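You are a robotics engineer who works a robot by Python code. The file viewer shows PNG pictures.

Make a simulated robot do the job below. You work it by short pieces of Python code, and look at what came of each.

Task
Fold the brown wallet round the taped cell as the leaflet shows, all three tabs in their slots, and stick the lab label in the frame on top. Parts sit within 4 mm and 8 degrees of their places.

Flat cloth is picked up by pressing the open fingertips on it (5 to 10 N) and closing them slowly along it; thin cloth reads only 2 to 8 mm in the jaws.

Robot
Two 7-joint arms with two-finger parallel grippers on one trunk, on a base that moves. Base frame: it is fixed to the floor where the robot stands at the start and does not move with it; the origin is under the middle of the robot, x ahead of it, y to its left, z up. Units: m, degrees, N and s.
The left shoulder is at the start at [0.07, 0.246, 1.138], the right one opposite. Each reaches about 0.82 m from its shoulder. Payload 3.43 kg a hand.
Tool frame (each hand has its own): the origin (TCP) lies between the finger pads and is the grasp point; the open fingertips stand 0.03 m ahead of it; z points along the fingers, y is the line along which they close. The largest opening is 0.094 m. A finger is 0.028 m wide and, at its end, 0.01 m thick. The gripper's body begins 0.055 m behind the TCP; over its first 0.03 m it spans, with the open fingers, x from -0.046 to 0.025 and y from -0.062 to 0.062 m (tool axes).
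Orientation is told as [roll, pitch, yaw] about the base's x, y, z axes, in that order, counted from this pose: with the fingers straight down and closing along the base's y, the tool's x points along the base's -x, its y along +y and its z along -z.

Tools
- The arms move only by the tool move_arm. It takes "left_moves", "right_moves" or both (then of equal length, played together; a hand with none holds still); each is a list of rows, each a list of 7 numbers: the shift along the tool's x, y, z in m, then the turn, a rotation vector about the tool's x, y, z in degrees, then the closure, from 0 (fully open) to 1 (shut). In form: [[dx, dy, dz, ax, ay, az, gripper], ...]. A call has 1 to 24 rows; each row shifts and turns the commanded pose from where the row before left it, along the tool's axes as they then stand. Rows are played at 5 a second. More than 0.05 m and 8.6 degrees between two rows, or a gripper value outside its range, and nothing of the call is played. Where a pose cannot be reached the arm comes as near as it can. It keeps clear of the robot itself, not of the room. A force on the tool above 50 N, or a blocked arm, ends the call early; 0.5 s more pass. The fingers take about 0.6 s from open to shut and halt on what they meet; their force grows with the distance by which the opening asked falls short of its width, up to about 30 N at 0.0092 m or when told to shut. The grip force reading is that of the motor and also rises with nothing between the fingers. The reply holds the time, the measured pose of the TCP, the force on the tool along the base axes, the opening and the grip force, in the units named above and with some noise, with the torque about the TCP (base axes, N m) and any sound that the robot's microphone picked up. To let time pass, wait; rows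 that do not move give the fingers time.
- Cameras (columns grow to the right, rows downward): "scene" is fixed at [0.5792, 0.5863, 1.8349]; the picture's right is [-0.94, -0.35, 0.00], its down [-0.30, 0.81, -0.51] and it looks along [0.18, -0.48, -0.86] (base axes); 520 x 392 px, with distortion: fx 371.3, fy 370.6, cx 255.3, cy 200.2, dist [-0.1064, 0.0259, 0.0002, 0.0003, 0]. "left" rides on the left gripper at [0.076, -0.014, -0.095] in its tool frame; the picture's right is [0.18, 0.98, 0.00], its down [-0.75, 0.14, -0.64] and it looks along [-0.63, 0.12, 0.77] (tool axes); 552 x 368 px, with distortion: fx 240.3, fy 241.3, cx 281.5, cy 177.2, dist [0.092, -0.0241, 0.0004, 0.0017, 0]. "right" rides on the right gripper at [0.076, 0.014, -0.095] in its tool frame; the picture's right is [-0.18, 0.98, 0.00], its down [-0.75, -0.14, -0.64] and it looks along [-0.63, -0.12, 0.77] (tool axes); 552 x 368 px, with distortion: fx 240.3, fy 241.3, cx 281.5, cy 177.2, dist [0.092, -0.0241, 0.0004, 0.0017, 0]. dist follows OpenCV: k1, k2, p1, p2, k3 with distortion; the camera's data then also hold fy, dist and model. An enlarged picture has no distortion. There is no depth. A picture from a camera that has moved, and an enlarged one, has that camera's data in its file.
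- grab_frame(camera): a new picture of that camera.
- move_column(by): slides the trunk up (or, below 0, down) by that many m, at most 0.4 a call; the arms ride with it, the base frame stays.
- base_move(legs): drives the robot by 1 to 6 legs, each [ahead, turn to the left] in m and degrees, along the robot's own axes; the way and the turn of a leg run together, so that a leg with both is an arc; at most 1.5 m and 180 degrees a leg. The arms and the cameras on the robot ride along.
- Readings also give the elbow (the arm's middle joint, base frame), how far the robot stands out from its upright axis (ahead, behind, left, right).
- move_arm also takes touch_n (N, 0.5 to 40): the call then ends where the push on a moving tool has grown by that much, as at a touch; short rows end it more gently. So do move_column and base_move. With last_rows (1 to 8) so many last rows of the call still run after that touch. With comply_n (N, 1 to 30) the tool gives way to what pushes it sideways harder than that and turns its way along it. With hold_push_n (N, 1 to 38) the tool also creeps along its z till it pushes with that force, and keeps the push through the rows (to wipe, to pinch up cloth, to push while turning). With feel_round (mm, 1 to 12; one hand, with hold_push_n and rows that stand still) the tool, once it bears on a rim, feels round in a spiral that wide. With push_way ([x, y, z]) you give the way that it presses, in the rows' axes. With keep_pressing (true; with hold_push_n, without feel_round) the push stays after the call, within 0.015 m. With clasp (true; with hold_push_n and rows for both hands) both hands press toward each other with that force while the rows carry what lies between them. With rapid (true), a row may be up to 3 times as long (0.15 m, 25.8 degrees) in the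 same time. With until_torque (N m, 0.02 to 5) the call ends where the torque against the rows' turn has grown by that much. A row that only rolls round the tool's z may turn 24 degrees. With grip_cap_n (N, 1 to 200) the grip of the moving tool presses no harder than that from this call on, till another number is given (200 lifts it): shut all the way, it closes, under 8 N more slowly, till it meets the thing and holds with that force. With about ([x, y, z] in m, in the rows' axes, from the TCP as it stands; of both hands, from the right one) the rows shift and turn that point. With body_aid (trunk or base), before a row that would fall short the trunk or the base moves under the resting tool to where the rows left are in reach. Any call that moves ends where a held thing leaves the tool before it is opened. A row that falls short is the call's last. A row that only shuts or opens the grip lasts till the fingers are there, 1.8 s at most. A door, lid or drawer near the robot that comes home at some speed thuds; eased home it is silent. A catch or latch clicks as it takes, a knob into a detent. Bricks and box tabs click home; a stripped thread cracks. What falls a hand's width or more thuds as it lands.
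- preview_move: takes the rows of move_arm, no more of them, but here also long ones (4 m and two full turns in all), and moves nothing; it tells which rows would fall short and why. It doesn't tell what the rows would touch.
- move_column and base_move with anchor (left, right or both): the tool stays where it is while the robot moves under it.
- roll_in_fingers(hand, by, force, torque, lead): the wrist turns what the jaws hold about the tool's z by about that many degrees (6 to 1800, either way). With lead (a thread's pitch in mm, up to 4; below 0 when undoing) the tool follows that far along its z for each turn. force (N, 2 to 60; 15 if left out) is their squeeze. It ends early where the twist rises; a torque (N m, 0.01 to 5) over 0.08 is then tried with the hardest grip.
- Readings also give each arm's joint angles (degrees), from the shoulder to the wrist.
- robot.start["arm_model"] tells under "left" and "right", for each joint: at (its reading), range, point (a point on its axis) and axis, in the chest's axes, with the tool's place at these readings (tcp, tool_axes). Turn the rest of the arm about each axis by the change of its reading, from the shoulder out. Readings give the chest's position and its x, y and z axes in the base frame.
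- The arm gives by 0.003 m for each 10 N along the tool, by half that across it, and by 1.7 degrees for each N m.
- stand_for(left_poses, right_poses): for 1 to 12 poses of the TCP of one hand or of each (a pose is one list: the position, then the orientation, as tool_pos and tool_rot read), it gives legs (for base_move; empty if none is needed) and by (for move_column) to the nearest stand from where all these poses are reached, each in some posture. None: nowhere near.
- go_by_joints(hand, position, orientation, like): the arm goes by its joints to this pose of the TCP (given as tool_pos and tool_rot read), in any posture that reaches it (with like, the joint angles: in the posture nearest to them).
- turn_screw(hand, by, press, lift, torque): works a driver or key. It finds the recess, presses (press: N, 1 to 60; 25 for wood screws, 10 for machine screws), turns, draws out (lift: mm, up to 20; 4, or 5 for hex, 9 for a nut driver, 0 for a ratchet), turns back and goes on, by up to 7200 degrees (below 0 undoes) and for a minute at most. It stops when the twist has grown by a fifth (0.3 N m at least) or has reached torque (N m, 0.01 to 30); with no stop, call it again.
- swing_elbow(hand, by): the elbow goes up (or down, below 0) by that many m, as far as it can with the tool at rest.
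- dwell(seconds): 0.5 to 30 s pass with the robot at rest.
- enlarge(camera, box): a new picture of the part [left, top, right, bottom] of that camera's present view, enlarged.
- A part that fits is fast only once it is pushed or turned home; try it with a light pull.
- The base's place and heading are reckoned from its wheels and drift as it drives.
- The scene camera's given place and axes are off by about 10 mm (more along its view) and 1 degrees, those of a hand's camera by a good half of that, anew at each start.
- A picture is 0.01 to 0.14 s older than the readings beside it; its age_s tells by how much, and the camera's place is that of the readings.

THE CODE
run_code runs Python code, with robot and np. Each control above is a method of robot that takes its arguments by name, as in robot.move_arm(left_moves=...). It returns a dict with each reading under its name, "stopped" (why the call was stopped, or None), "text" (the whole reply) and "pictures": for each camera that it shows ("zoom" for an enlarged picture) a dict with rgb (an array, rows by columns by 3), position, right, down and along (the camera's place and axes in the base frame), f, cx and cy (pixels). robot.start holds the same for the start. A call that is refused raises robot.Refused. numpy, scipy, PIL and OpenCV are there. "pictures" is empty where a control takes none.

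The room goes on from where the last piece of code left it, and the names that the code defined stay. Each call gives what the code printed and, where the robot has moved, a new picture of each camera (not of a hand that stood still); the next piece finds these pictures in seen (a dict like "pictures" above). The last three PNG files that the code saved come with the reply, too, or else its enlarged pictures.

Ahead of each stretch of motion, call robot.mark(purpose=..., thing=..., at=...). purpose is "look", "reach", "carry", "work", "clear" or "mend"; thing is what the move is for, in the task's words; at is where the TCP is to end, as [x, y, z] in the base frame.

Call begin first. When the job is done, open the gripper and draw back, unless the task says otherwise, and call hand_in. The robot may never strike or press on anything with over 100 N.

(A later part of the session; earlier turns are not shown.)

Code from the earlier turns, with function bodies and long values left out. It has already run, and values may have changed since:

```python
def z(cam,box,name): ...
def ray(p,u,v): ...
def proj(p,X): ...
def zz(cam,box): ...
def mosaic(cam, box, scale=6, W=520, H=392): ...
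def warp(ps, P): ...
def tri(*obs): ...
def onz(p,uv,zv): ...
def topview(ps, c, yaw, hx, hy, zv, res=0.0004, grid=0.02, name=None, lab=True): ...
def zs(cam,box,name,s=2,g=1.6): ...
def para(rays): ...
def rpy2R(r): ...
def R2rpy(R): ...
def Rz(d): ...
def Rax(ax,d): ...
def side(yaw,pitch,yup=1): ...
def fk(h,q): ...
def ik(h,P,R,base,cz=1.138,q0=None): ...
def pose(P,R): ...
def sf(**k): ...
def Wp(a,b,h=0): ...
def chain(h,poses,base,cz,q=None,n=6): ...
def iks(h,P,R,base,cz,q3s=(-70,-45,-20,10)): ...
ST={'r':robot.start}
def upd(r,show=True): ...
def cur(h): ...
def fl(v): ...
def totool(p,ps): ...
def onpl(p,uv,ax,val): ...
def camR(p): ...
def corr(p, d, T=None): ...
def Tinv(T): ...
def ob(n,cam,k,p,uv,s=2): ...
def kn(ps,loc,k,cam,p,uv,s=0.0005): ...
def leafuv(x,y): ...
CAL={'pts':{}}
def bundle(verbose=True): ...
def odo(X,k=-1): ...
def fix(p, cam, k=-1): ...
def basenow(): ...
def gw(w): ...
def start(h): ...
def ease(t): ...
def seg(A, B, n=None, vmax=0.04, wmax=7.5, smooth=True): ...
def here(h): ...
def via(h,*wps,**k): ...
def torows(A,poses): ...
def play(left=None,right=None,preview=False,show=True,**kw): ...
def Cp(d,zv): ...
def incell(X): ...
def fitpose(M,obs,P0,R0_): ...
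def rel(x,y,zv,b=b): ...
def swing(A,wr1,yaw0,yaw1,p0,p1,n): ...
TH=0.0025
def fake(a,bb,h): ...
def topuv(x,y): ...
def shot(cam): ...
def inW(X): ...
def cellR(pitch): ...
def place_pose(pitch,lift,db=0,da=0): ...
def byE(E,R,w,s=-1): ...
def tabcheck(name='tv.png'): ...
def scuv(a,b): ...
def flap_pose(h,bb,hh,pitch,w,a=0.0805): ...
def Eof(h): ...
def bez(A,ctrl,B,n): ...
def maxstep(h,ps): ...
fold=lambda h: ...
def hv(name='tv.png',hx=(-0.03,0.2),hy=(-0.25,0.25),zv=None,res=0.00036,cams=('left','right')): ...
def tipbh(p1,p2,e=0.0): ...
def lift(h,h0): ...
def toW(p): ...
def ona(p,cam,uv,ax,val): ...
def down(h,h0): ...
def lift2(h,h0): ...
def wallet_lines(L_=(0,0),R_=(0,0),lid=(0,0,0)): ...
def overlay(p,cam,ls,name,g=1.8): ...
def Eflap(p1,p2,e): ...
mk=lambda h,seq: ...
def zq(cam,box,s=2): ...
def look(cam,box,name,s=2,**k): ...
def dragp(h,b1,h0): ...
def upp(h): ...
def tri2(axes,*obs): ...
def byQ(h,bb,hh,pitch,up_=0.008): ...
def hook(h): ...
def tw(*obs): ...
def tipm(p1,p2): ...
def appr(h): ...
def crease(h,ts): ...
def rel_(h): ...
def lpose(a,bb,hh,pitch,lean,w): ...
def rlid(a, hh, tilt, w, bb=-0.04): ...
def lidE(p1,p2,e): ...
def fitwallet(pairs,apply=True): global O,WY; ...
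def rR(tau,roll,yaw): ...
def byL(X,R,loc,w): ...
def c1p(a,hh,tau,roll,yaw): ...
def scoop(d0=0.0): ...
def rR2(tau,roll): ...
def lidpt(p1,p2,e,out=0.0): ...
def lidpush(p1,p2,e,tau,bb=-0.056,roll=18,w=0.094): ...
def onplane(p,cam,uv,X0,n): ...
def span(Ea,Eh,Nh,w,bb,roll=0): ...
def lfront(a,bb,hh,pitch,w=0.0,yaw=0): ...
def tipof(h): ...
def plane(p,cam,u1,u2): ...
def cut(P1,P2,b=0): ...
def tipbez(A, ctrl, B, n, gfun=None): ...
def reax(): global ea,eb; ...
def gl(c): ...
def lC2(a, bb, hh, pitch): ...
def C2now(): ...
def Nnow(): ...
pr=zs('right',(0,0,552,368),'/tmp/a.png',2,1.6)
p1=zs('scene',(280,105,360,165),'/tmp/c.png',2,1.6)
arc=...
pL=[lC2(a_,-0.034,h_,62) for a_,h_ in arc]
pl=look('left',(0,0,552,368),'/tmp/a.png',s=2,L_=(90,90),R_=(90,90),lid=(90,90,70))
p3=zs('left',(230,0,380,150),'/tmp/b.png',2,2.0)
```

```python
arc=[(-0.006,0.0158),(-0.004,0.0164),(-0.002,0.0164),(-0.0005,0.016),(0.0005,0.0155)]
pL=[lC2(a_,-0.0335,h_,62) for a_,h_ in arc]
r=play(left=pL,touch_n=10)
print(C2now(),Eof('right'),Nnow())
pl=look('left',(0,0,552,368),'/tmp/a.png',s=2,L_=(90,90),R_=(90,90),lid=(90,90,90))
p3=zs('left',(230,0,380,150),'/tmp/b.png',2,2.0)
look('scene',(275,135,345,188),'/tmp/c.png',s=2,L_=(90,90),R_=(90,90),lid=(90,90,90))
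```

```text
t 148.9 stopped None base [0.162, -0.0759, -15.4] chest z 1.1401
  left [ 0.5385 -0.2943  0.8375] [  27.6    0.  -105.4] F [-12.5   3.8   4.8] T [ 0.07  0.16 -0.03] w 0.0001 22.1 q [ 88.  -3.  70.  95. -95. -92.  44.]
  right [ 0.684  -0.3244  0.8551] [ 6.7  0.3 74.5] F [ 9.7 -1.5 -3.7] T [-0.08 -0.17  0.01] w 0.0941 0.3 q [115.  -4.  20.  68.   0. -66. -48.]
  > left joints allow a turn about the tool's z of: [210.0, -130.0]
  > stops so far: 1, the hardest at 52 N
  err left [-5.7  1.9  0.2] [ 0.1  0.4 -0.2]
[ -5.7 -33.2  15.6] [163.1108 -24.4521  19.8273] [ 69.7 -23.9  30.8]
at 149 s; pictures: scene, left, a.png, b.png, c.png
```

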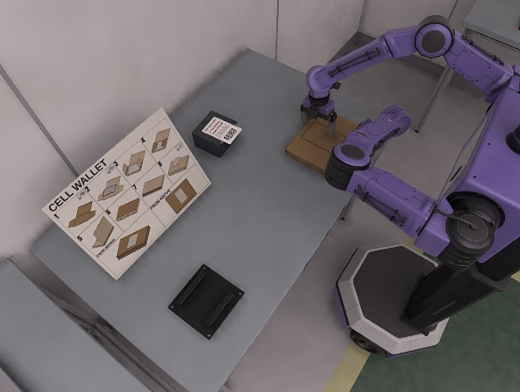

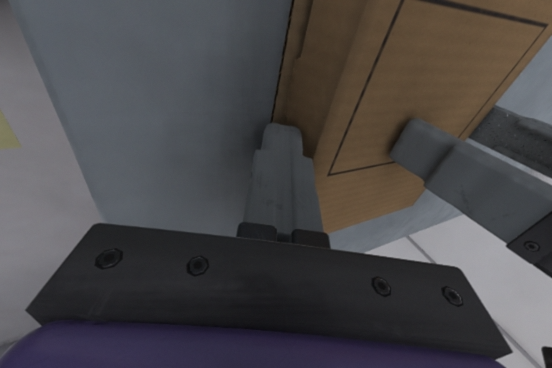

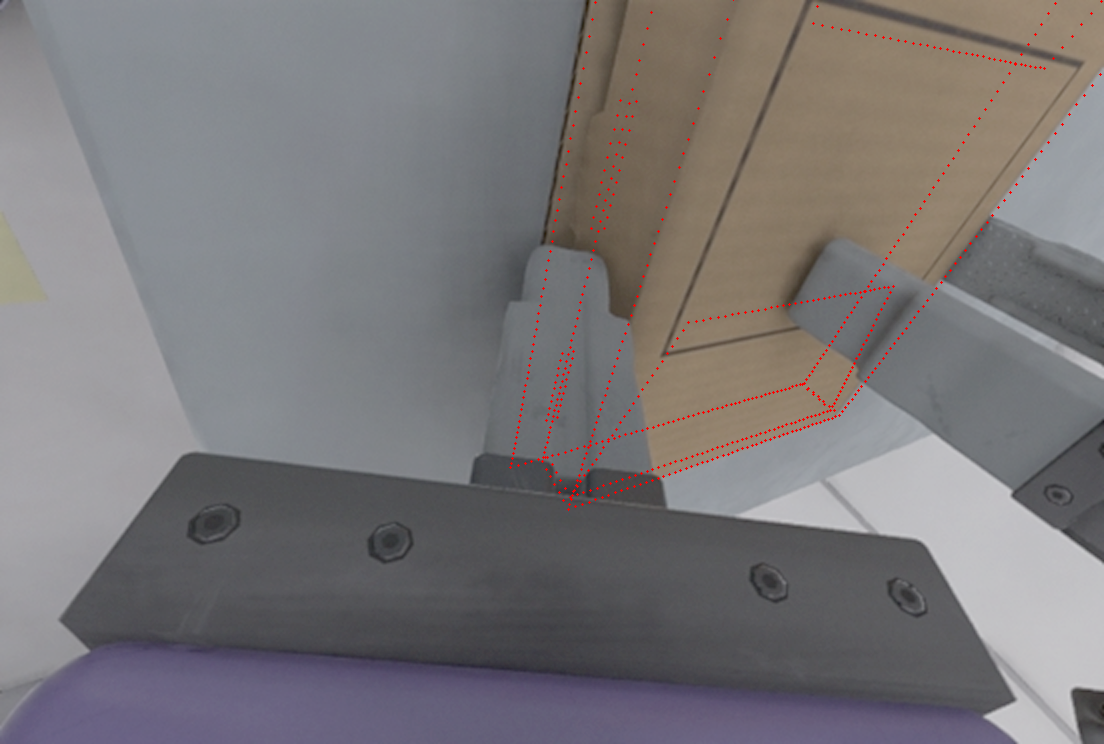

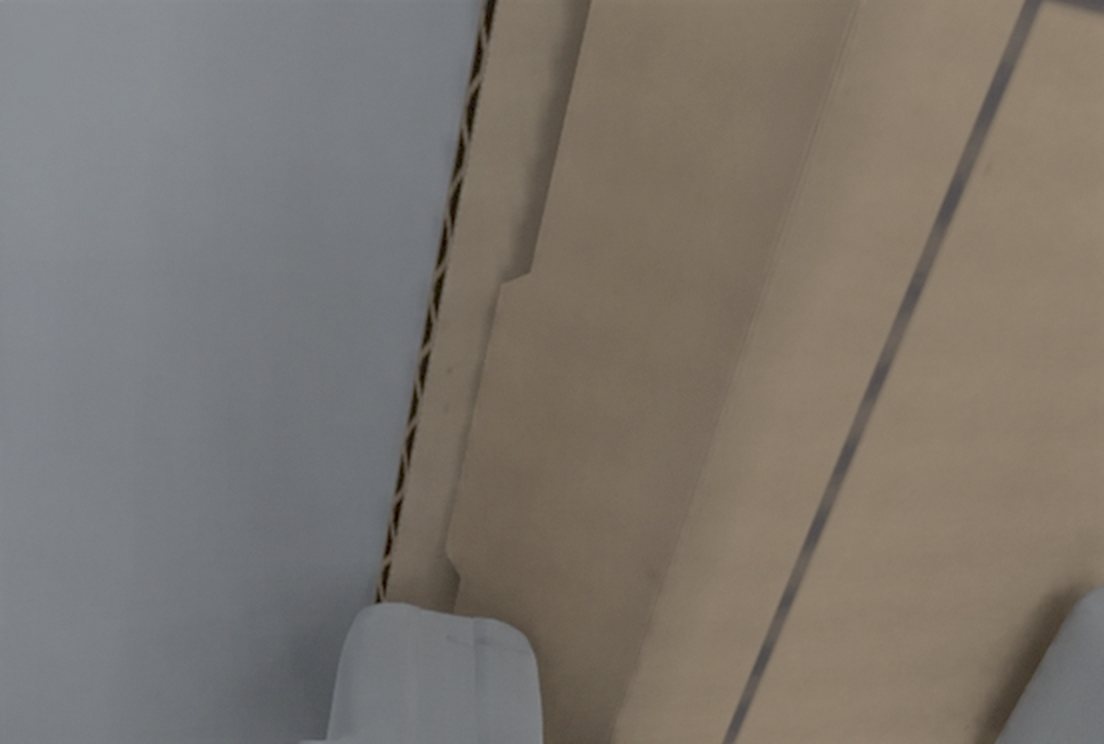

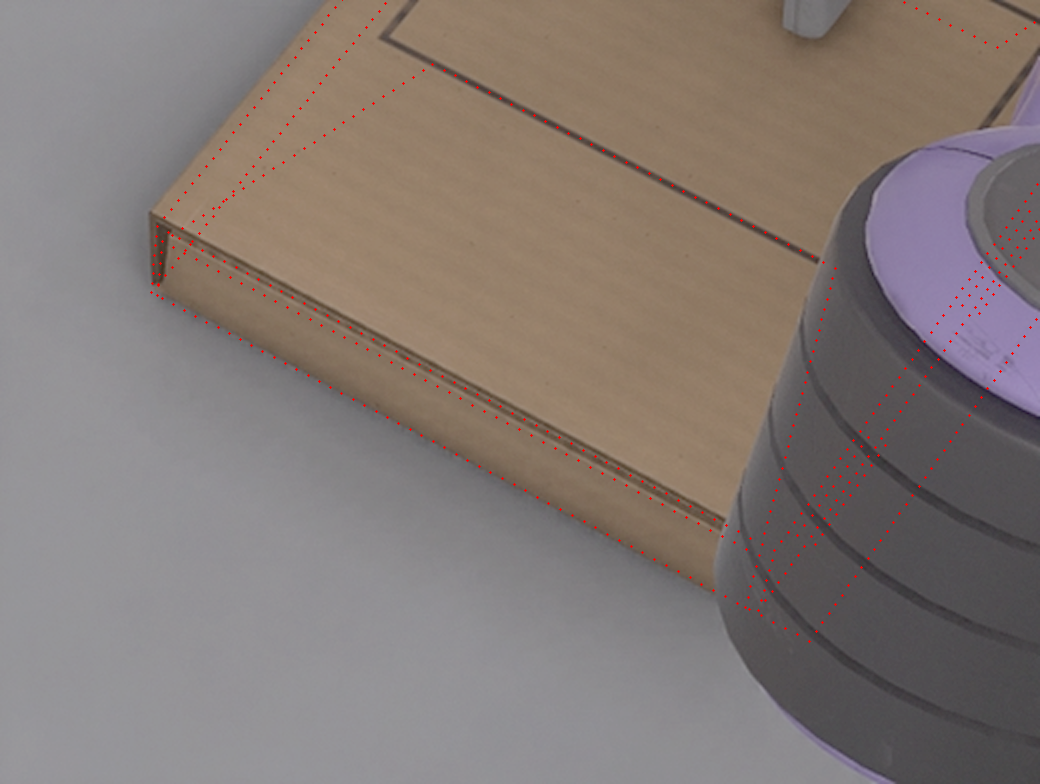

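```python
pL=[lC2(a_,-0.033,h_,62) for a_,h_ in [(0.001,0.0162),(0.002,0.0164),(0.0028,0.0164),(0.0035,0.016)]]
pR=seg(here('right'),span(0.1565,0.0195,0.032,0.094,-0.0225),3)
r=play(left=pL,right=pR,touch_n=10)
print(C2now(),Eof('right'),Nnow())
pl=look('left',(0,0,552,368),'/tmp/a.png',s=2,L_=(90,90),R_=(90,90),lid=(90,90,90))
p3=zs('left',(230,0,380,150),'/tmp/b.png',2,2.0)
look('scene',(275,135,345,188),'/tmp/c.png',s=2,L_=(90,90),R_=(90,90),lid=(90,90,90))
```

```text
t 149.8 stopped None base [0.162, -0.0759, -15.4] chest z 1.1401
  left [ 0.5433 -0.2954  0.8357] [  27.5    0.  -105.5] F [-11.7   1.9   1.8] T [ 0.02  0.25 -0.02] w 0.0001 22.1 q [ 87.  -2.  70.  95. -95. -92.  44.]
  right [ 0.6836 -0.3238  0.8554] [ 7.1  0.3 74.4] F [ 9.9 -3.7 -2.2] T [-0.08 -0.26  0.  ] w 0.0941 0.3 q [115.  -5.  20.  68.   1. -67. -47.]
  > left joints allow a turn about the tool's z of: [210.0, -130.0]
  > right joints allow a turn about the tool's z of: [130.0, -150.0]
  > stops so far: 1, the hardest at 52 N
  err left [-3.9  1.1 -2.1] [ 0.1  0.5 -0.3]
  err right [ 5.  -2.5 -0.1] [-0.4 -0.4 -0.4]
[ -0.8 -33.1  13.7] [162.3194 -24.0533  19.8264] [ 69.  -23.3  31.5]
at 150 s; pictures: scene, left, a.png, b.png, c.png
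```

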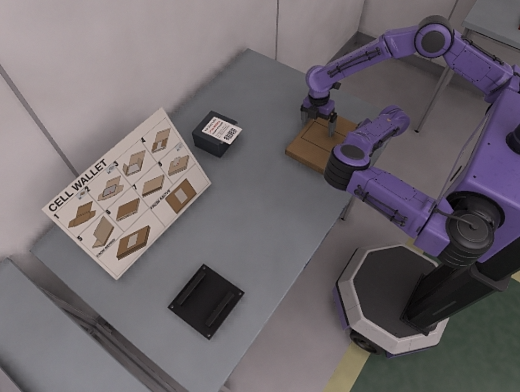

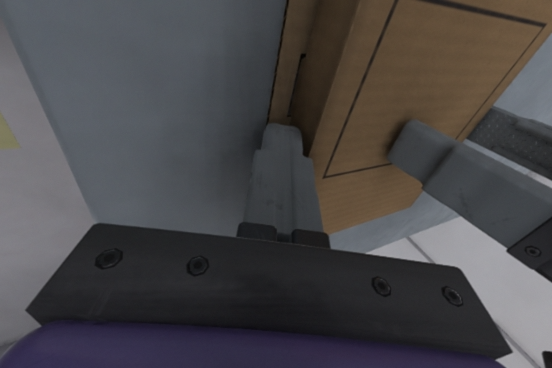

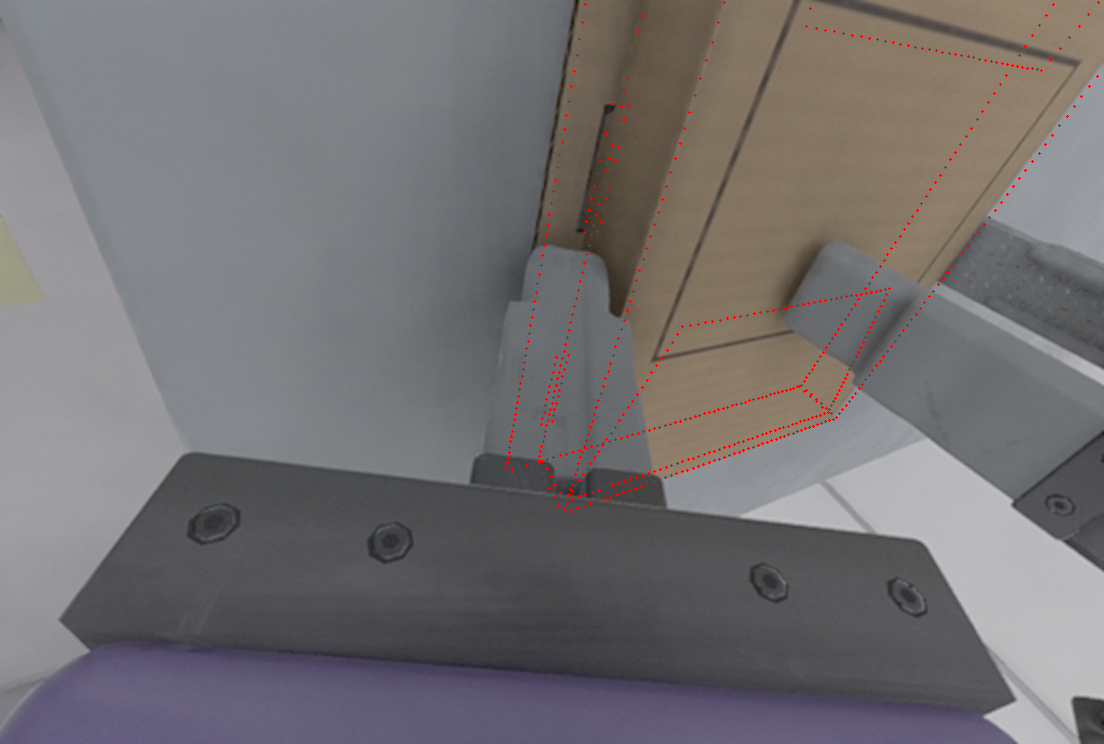

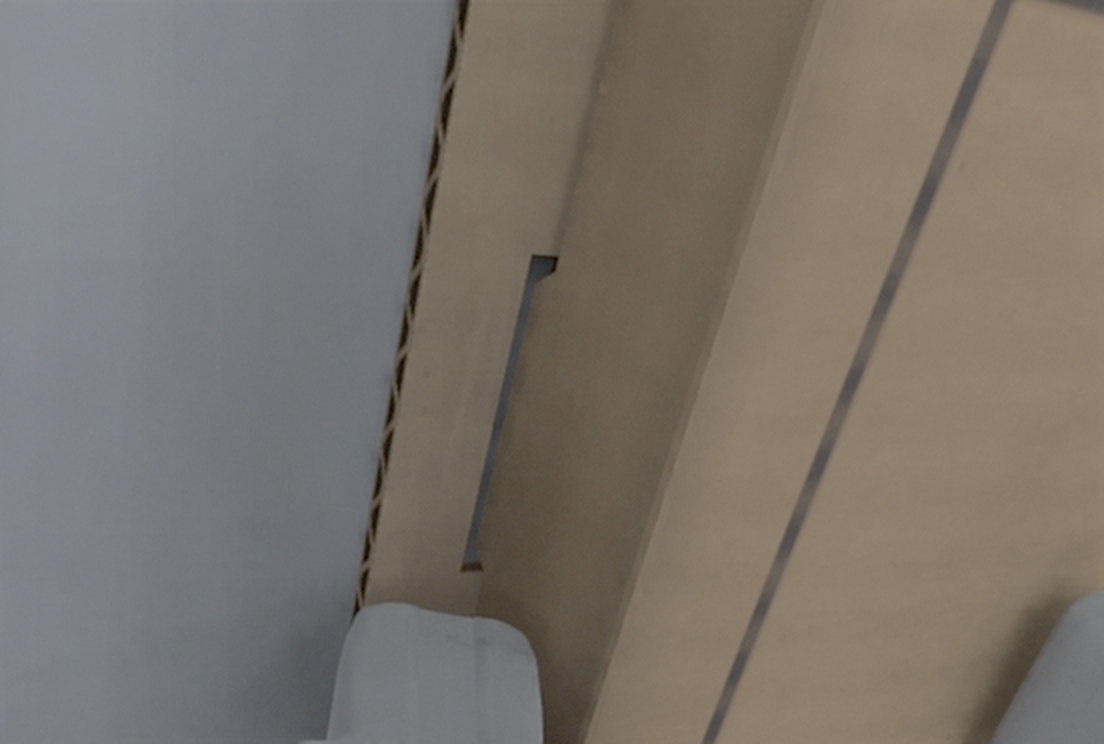

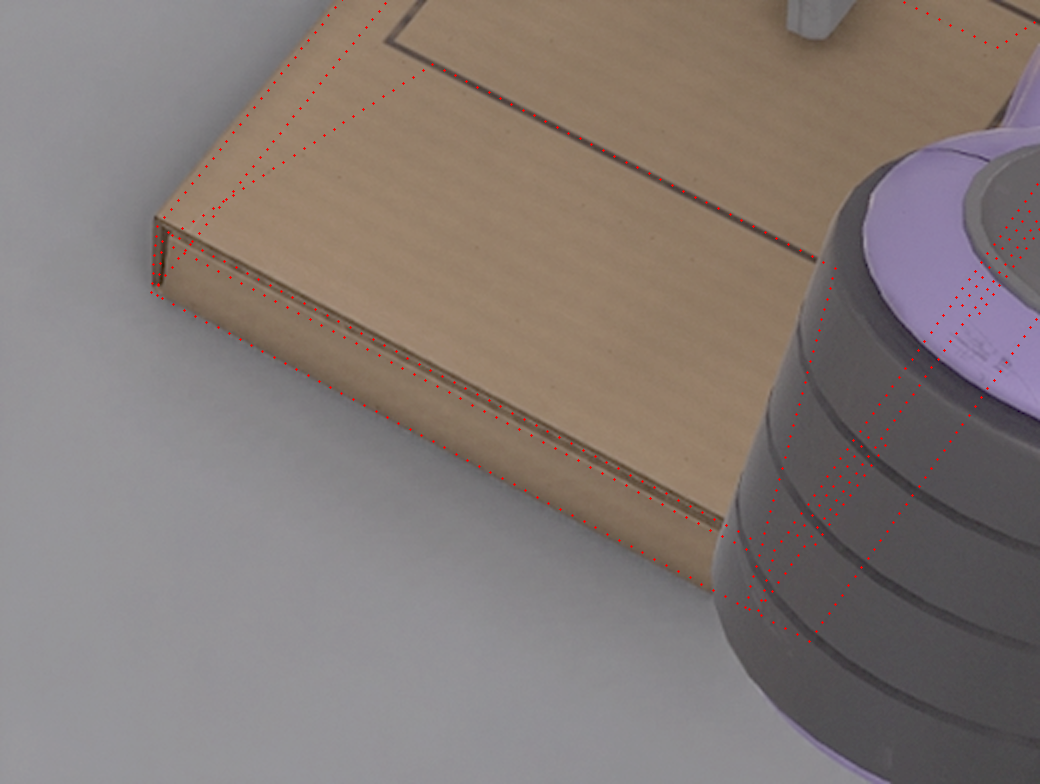

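```python
pL=seg(here('left'),lC2(0.0032,-0.033,0.0135,62),5,smooth=False)
RB=span(0.1568,0.0175,0.0225,0.094,-0.0225)
pR=seg(here('right'),RB,5)
robot.mark(purpose='work',thing='wallet lid (press the three tabs home)',at=fl(RB[0]))
r=play(left=pL,right=pR,touch_n=16)
print(C2now(),Eof('right'),Nnow())
pl=look('left',(0,0,552,368),'/tmp/a.png',s=2,L_=(90,90),R_=(90,90),lid=(90,90,90))
p3=zs('left',(230,0,380,150),'/tmp/b.png',2,2.0)
look('scene',(275,135,345,188),'/tmp/c.png',s=2,L_=(90,90),R_=(90,90),lid=(90,90,90))
```

```text
t 151.2 stopped None base [0.162, -0.0759, -15.4] chest z 1.1402
  left [ 0.5411 -0.2962  0.8344] [  27.5    0.  -105.4] F [-11.4   2.2   1.9] T [0.07 0.24 0.01] w 0.0001 22.8 q [ 87.  -3.  70.  95. -95. -92.  44.]
  right [ 0.6814 -0.3235  0.8537] [ 3.7  0.3 74.4] F [12.3 -2.2  6. ] T [0.17 0.43 0.05] w 0.0941 0.2 q [117.  -5.  19.  72.  -2. -60. -48.]
  > left joints allow a turn about the tool's z of: [210.0, -130.0]
  > right joints allow a turn about the tool's z of: [110.0, -150.0]
  > heard: click, click, click
  > stops so far: 1, the hardest at 52 N
  err left [-5.8  0.2 -0.9] [ 0.1  0.5 -0.2]
  err right [ 5.1 -2.8  3.8] [-0.1  0.7 -0.4]
[ -2.7 -34.4  12.4] [162.1525 -24.3411  20.738 ] [ 68.3 -23.7  26.8]
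at 151 s; pictures: scene, right, a.png, b.png, c.png
```

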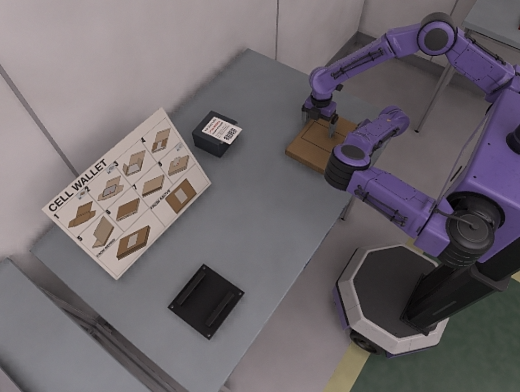

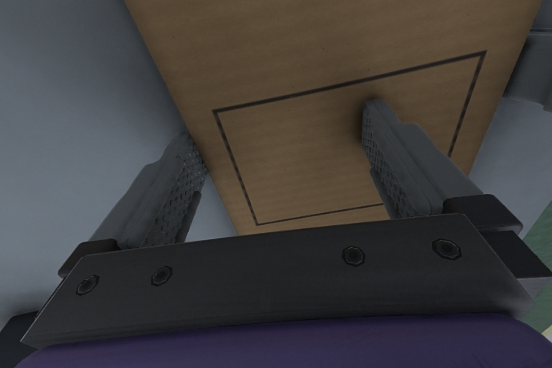

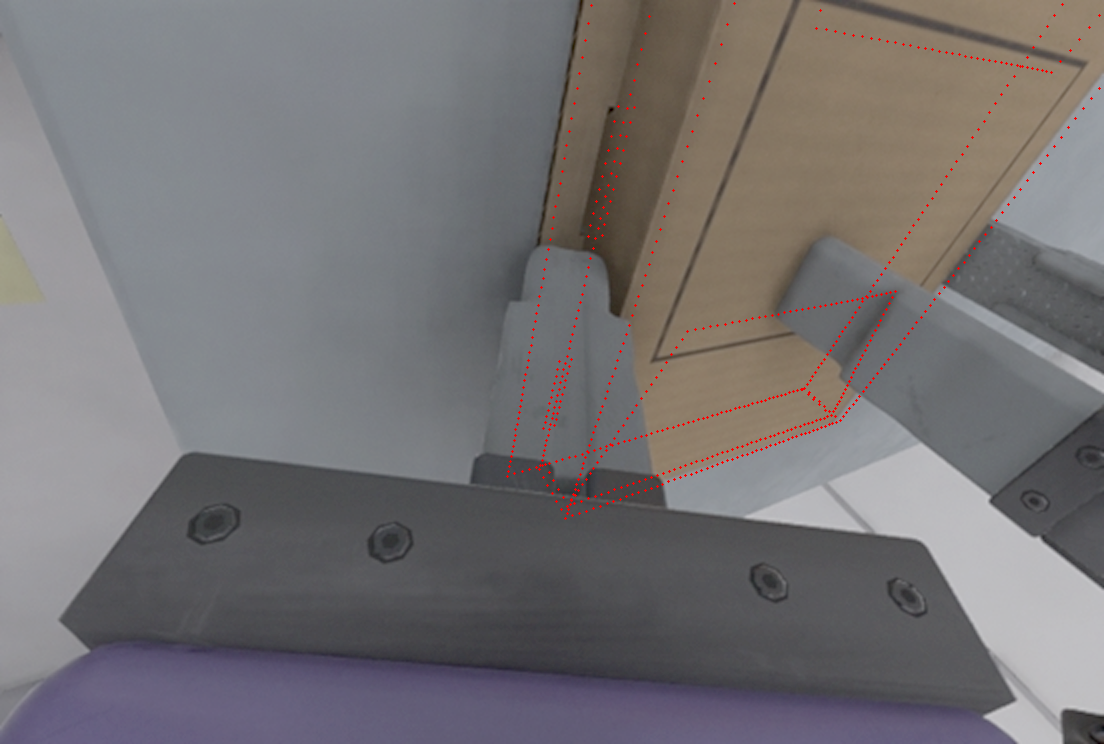

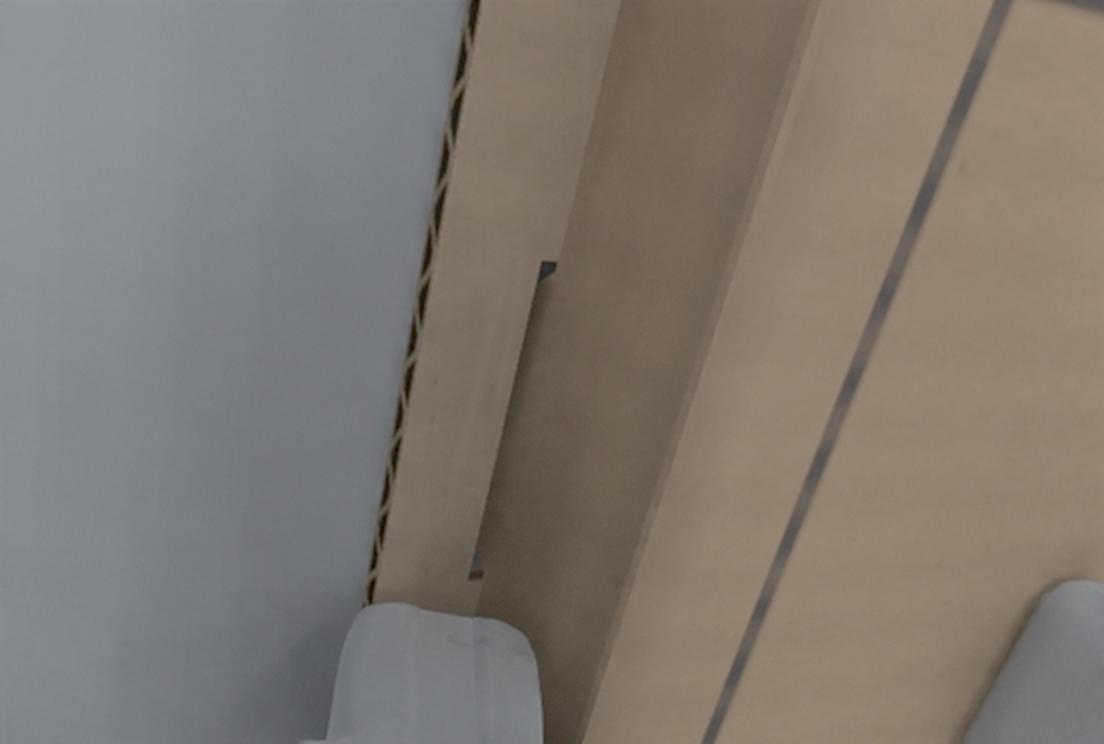

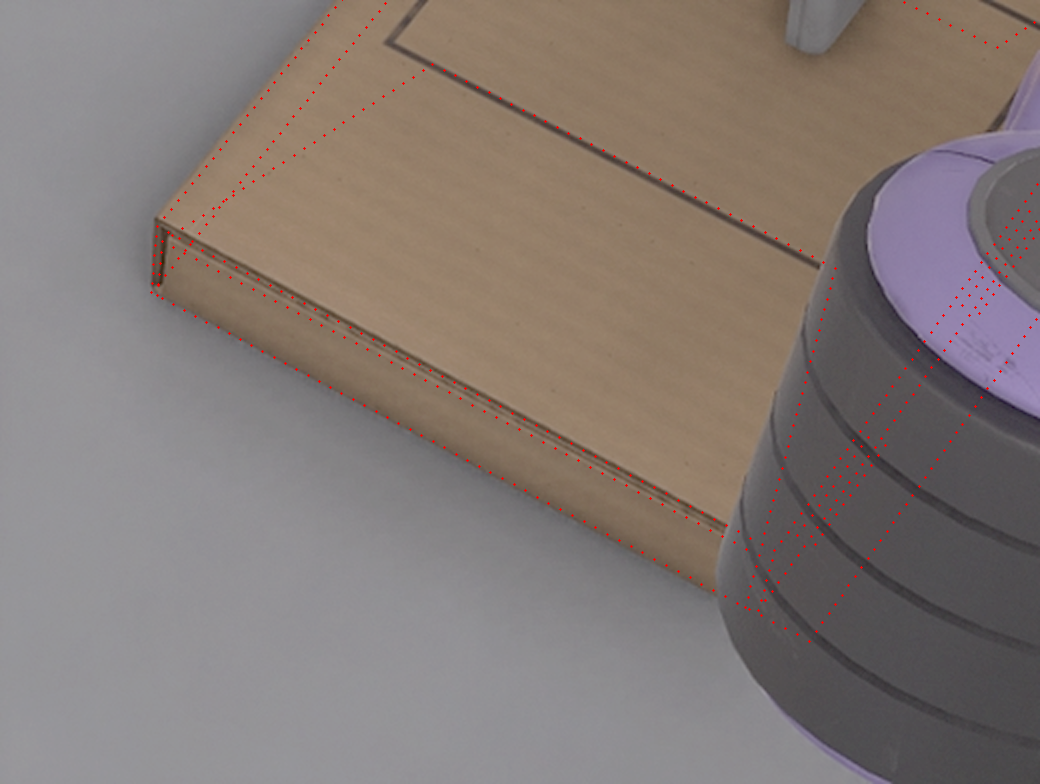

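```python
RB=span(0.1568,0.0195,0.034,0.094,-0.0225)
pR=seg(here('right'),RB,3)
LB=lC2(0.0032,-0.033,0.0185,62)
pL=[here('left')]*2+seg(here('left'),LB,3)
robot.mark(purpose='work',thing='wallet lip (light pull to check the tabs)',at=fl(LB[0]))
r=play(left=pL,right=pR)
print(C2now(),Eof('right'),Nnow())
p3=zs('left',(230,0,380,150),'/tmp/b.png',2,2.0)
look('scene',(275,135,345,188),'/tmp/c.png',s=2,L_=(90,90),R_=(90,90),lid=(90,90,90))
p1=zs('scene',(185,100,255,160),'/tmp/a.png',2,1.2)
for k in ['labNL','labNR','labFL','labFR']: print(k,(inW(odo(CAL['pts'][k]))*1000).round(1))
```

```text
t 152.6 stopped None base [0.162, -0.0759, -15.4] chest z 1.1413
  left [ 0.5422 -0.2951  0.8371] [  27.     0.  -105.4] F [-10.3   1.2  -4.4] T [ 0.02  0.32 -0.05] w 0.0001 23.1 q [ 86.  -2.  71.  94. -96. -92.  43.]
  right [ 0.6846 -0.3244  0.8568] [ 7.9  0.2 74.5] F [ 8.9 -2.6  2.2] T [-0.06 -0.4   0.01] w 0.0941 0.0 q [114.  -4.  20.  66.   1. -68. -47.]
  > left joints allow a turn about the tool's z of: [210.0, -130.0]
  > right joints allow a turn about the tool's z of: [140.0, -150.0]
  > stops so far: 1, the hardest at 52 N
  err left [-4.7  1.3 -3.2] [ 0.3  1.  -0.2]
  err right [ 4.9 -2.8  0.4] [-0.5 -0.9 -0.3]
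[ -2.1 -33.   14.9] [162.9418 -24.2325  20.6294] [ 69.8 -23.7  33.6]
labNL [305.1 234.4  74.2]
labNR [310.3 159.3  74.2]
labFL [419.6 241.4  74.2]
labFR [424.8 165.5  74.2]
at 153 s; pictures: scene, right, b.png, c.png, a.png
```

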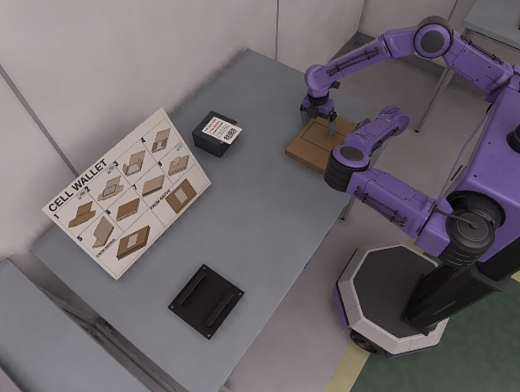

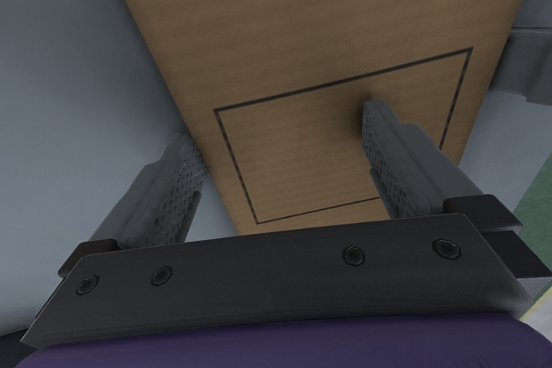

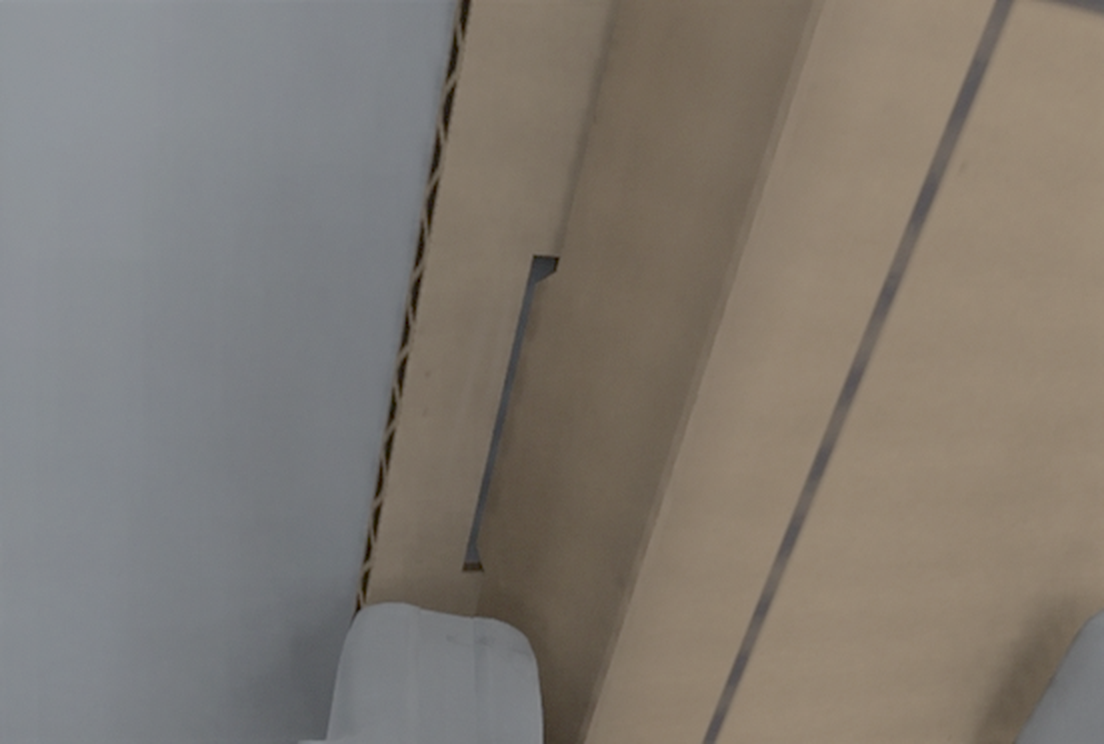

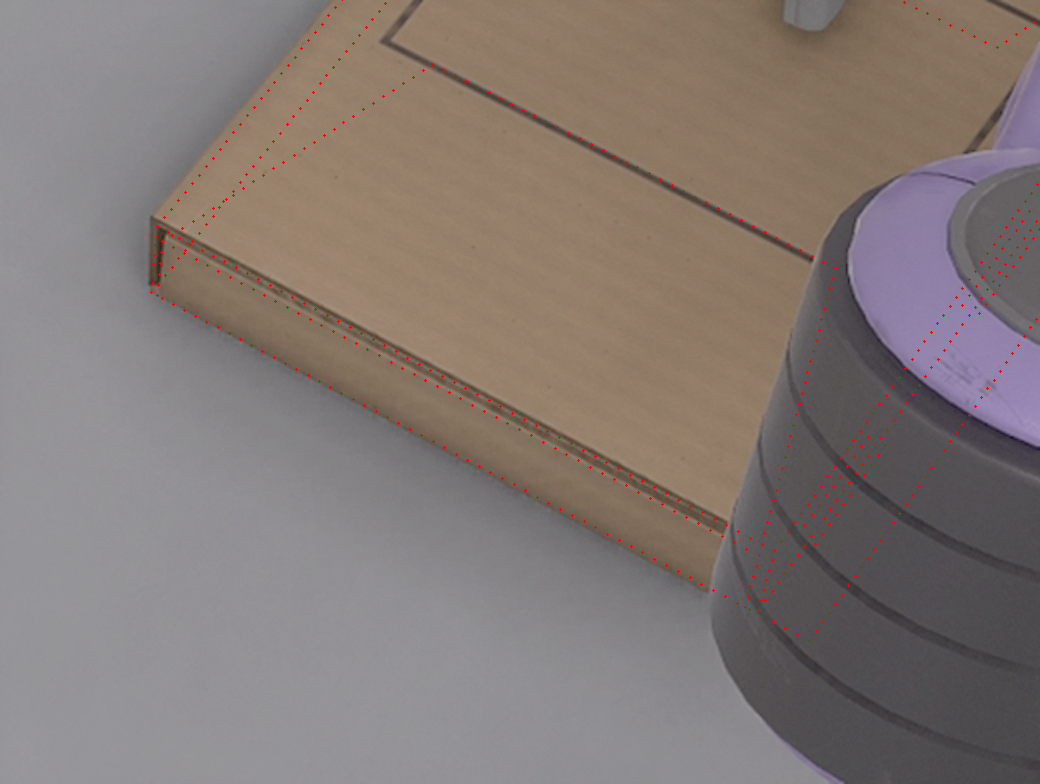

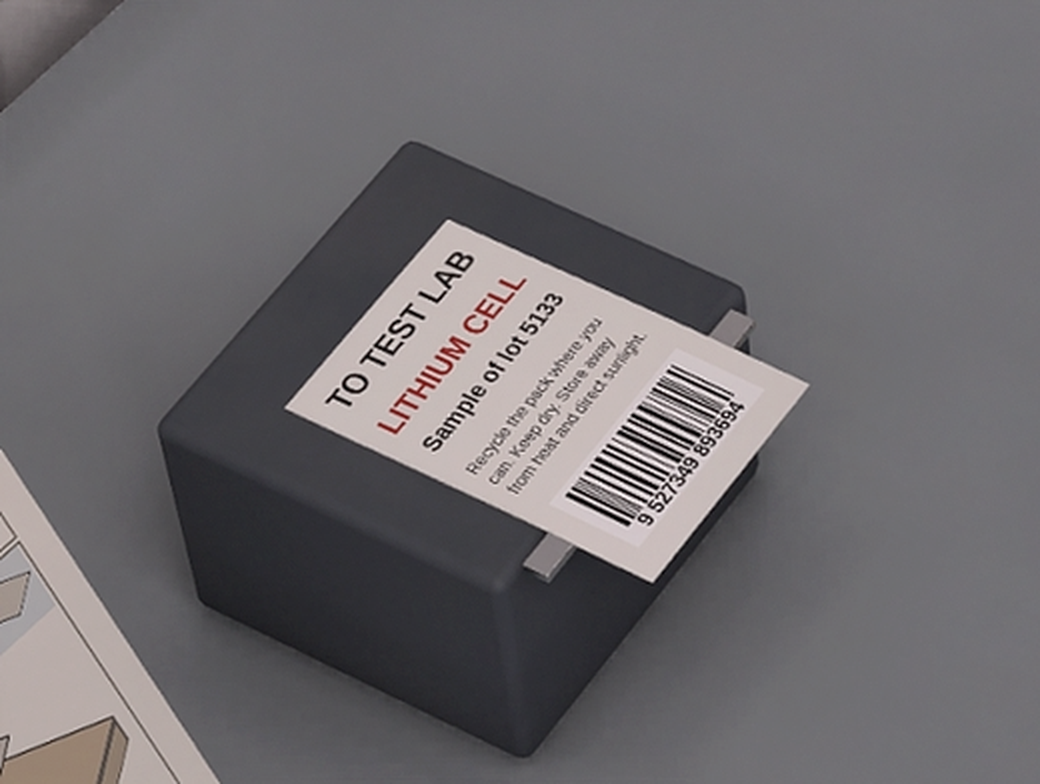

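```python
pL=seg(here('left'),lC2(0.0028,-0.033,0.0128,62),3)
RB=span(0.1572,0.0175,0.0225,0.094,-0.0225)
pR=seg(here('right'),RB,4)
robot.mark(purpose='work',thing='wallet lid (press the three tabs home)',at=fl(RB[0]))
r=play(left=pL,right=pR)
print(C2now(),Eof('right'),Nnow())
p3=zs('left',(230,0,380,150),'/tmp/b.png',2,2.0)
for nm,u in [('FR',(447,220)),('FL',(285,408)),('NL',(653,583)),('NR',(810,383)),('barL',(548,575)),('barR',(756,321))]: print(nm,ona(p1,'scene',u,2,0.0742).round(1))
```

```text
t 153.9 stopped None base [0.162, -0.0759, -15.4] chest z 1.1422
  left [ 0.5432 -0.2951  0.8349] [  27.7    0.1 -105.3] F [-9.3  1.7  5. ] T [ 0.03  0.11 -0.02] w 0.0001 21.9 q [ 86.  -2.  71.  94. -96. -92.  44.]
  right [ 0.6824 -0.3229  0.8538] [ 3.6 -0.1 74.6] F [10.6 -3.8  8.1] T [0.08 0.39 0.01] w 0.0941 0.0 q [117.  -5.  19.  72.  -2. -59. -48.]
  > left joints allow a turn about the tool's z of: [210.0, -130.0]
  > right joints allow a turn about the tool's z of: [110.0, -150.0]
  > stops so far: 1, the hardest at 52 N
  err left [-3.4  1.2  0.3] [ 0.2  0.3 -0.1]
  err right [ 5.7 -2.1  3.9] [ 0.2  0.5 -0.2]
[ -0.9 -32.7  13. ] [163.0199 -23.1129  20.9162] [ 69.2 -22.8  26.8]
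FR [425.  165.9  74.2]
FL [419.7 241.4  74.2]
NL [305.2 234.3  74.2]
NR [310.9 157.9  74.2]
barL [329.  247.2  74.2]
barR [335.2 148.5  74.2]
at 154 s; pictures: scene, right, b.png
```

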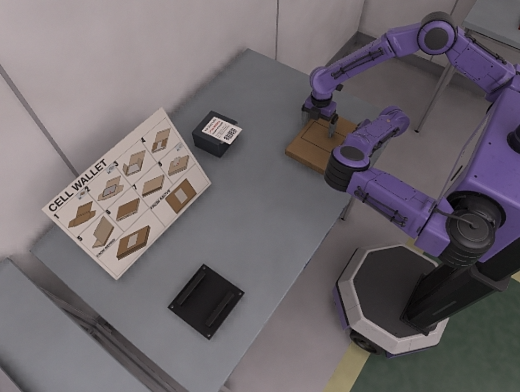

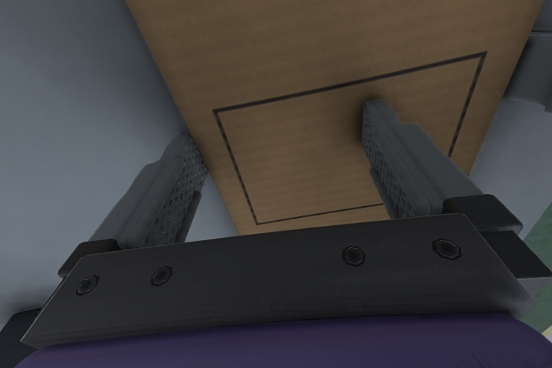

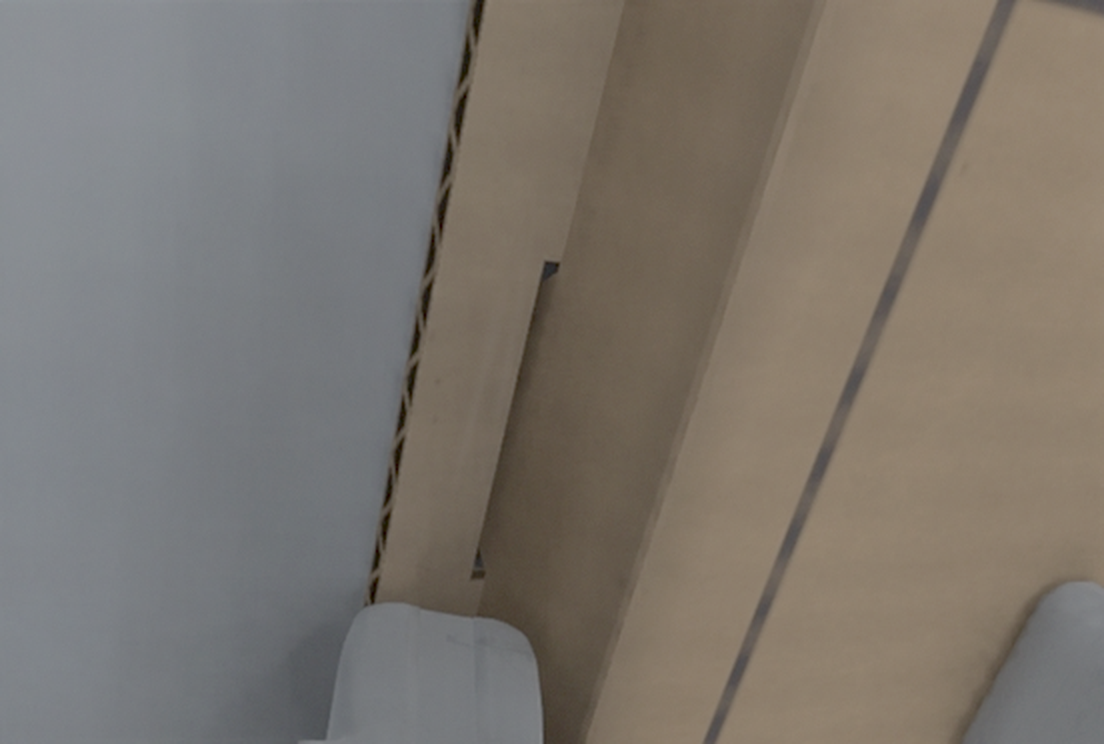

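```python
print(robot.start['arm_model']['left']['range'])
LA=here('left');L1=lC2(-0.004,-0.033,0.013,62);L2=lC2(-0.013,-0.033,0.016,62)
for yw in (0,-15):
    LP=lfront(0.285,0.195,0.0745,0,0.024,3.5+yw)
    pL=[L1,L2]+tipbez(L2,[Wp(-0.06,0.0,0.11),Wp(0.0,0.21,0.11)],LP,17,lambda t:gw(0.024) if t>0.5 else 1.0)
    print(maxstep('left',pL))
    rr=play(left=pL,preview=True)
    LQ=lfront(0.04,0,0.043,9,0,yw)
    rr=play(left=pL+seg(LP,lfront(0.325,0.197,0.0745,0,0.024,3.5+yw),1)+seg(LP,LQ,8)+seg(LQ,lfront(0.0,0,0.05,9,0,yw),2),preview=True)
print({k:v for k,v in rr.items() if k not in('pictures',)})
for P,R,g in pL: print((inW(P+0.03*R[:,2])*1000).round(0),(inW(P-0.19*R[:,2])*1000).round(0))
print(inW(ST['r']['left_elbow']) if 'left_elbow' in ST['r'] else [k for k in ST['r']])
```

```text
[[-66.0, 170.0], [-23.0, 147.0], [-147.0, 147.0], [2.0, 144.0], [-164.0, 164.0], [-164.0, 164.0], [-172.0, 172.0]]
(np.float64(0.039), np.float64(4.6))
19 rows: every row is in reach
33 rows: every row is in reach
(np.float64(0.039), np.float64(4.6))
19 rows: every row is in reach
33 rows: every row is in reach
{'stopped': None, 'text': 'every row is in reach', 'every row is in reach': ''}
[-13. -33.   8.] [-116.  -33.  203.]
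[-22. -33.  11.] [-125.  -33.  206.]
[-25. -29.  21.] [-136.  -28.  211.]
[-29. -22.  33.] [-148.  -19.  217.]
[-31. -12.  45.] [-161.   -7.  223.]
[-32.   2.  57.] [-172.    9.  226.]
[-30.  19.  68.] [-181.   30.  227.]
[-24.  40.  78.] [-187.   53.  226.]
[-14.  63.  86.] [-187.   80.  220.]
[ 1. 87. 91.] [-182.  107.  212.]
[ 21. 111.  95.] [-170.  135.  200.]
[ 47. 134.  96.] [-152.  161.  186.]
[ 77. 154.  96.] [-128.  184.  170.]
[111. 170.  94.] [-99. 203. 153.]
[147. 182.  90.] [-65. 218. 135.]
[185. 190.  86.] [-29. 229. 117.]
[222. 195.  82.] [  7. 235. 101.]
[256. 196.  78.] [ 41. 238.  86.]
[285. 195.  75.] [ 69. 239.  75.]
[-0.0922  0.2861  0.3131]
at 154 s; pictures: scene
```

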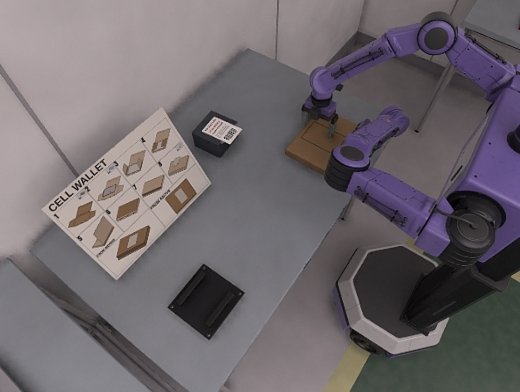

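```python
def rtip(a,bb,hh,tilt=0,w=0.0):
    R=rR2(tilt,0);return (Wp(a,bb,hh)-0.03*R[:,2],R,gw(w))
LP=lfront(0.288,0.197,0.0745,0,0.024,-1)
pL=[L1,L2]+tipbez(L2,[Wp(-0.06,0.0,0.11),Wp(0.0,0.21,0.11)],LP,17,lambda t:gw(0.024) if t>0.5 else 1.0)
Ra=span(0.163,0.020,0.0255,0.094,-0.0225);Rb=span(0.167,0.026,0.034,0.094,-0.0225)
RH=rtip(0.137,-0.015,0.10,3)
pR=[Ra,Rb]+[(P,R,0.0 if i<2 else min(1,(i-1)/4)) for i,(P,R,g) in enumerate(seg(Rb,RH,6))]
robot.mark(purpose='reach',thing='lab label',at=fl(lfront(0.325,0.197,0.0745,0,0.024,-1)[0]))
r=play(left=pL,right=pR)
print(tipof('left'),tipof('right'))
pl=zs('left',(140,0,440,200),'/tmp/a.png',2,1.4)
p1=zs('scene',(270,100,390,190),'/tmp/b.png',2,1.6)
p2=zs('scene',(190,100,290,175),'/tmp/c.png',2,1.4)
```

```text
t 158.5 stopped None base [0.162, -0.0759, -15.4] chest z 1.1436
  left [ 0.878  -0.147   0.8743] [  90.     0.3 -106.2] F [-0.6  1.  -0.4] T [ 0.    0.03 -0.01] w 0.024 0.1 q [  98.   -5.   15.   72. -152.  -78.   95.]
  right [ 0.7072 -0.3222  0.9296] [ 3.3  0.3 74.6] F [-0.5 -0.5  0.5] T [-0.03  0.01 -0.01] w 0.0001 23.7 q [122.  -5.  21.  66.   3. -72. -45.]
  > left joints allow a turn about the tool's z of: [280.0, -90.0]
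  > right joints allow a turn about the tool's z of: [120.0, -160.0]
  > stops so far: 1, the hardest at 52 N
  err left [ 2.6 -0.2 -0.2] [ 0.3 -0.1  0. ]
  err right [ 2.8 -1.6 -0.3] [-0.2  0.4 -0.2]
[290.579  197.4947  74.3113] [139.9679 -15.9861  99.6614]
at 159 s; pictures: scene, right, left, a.png, b.png, c.png
```

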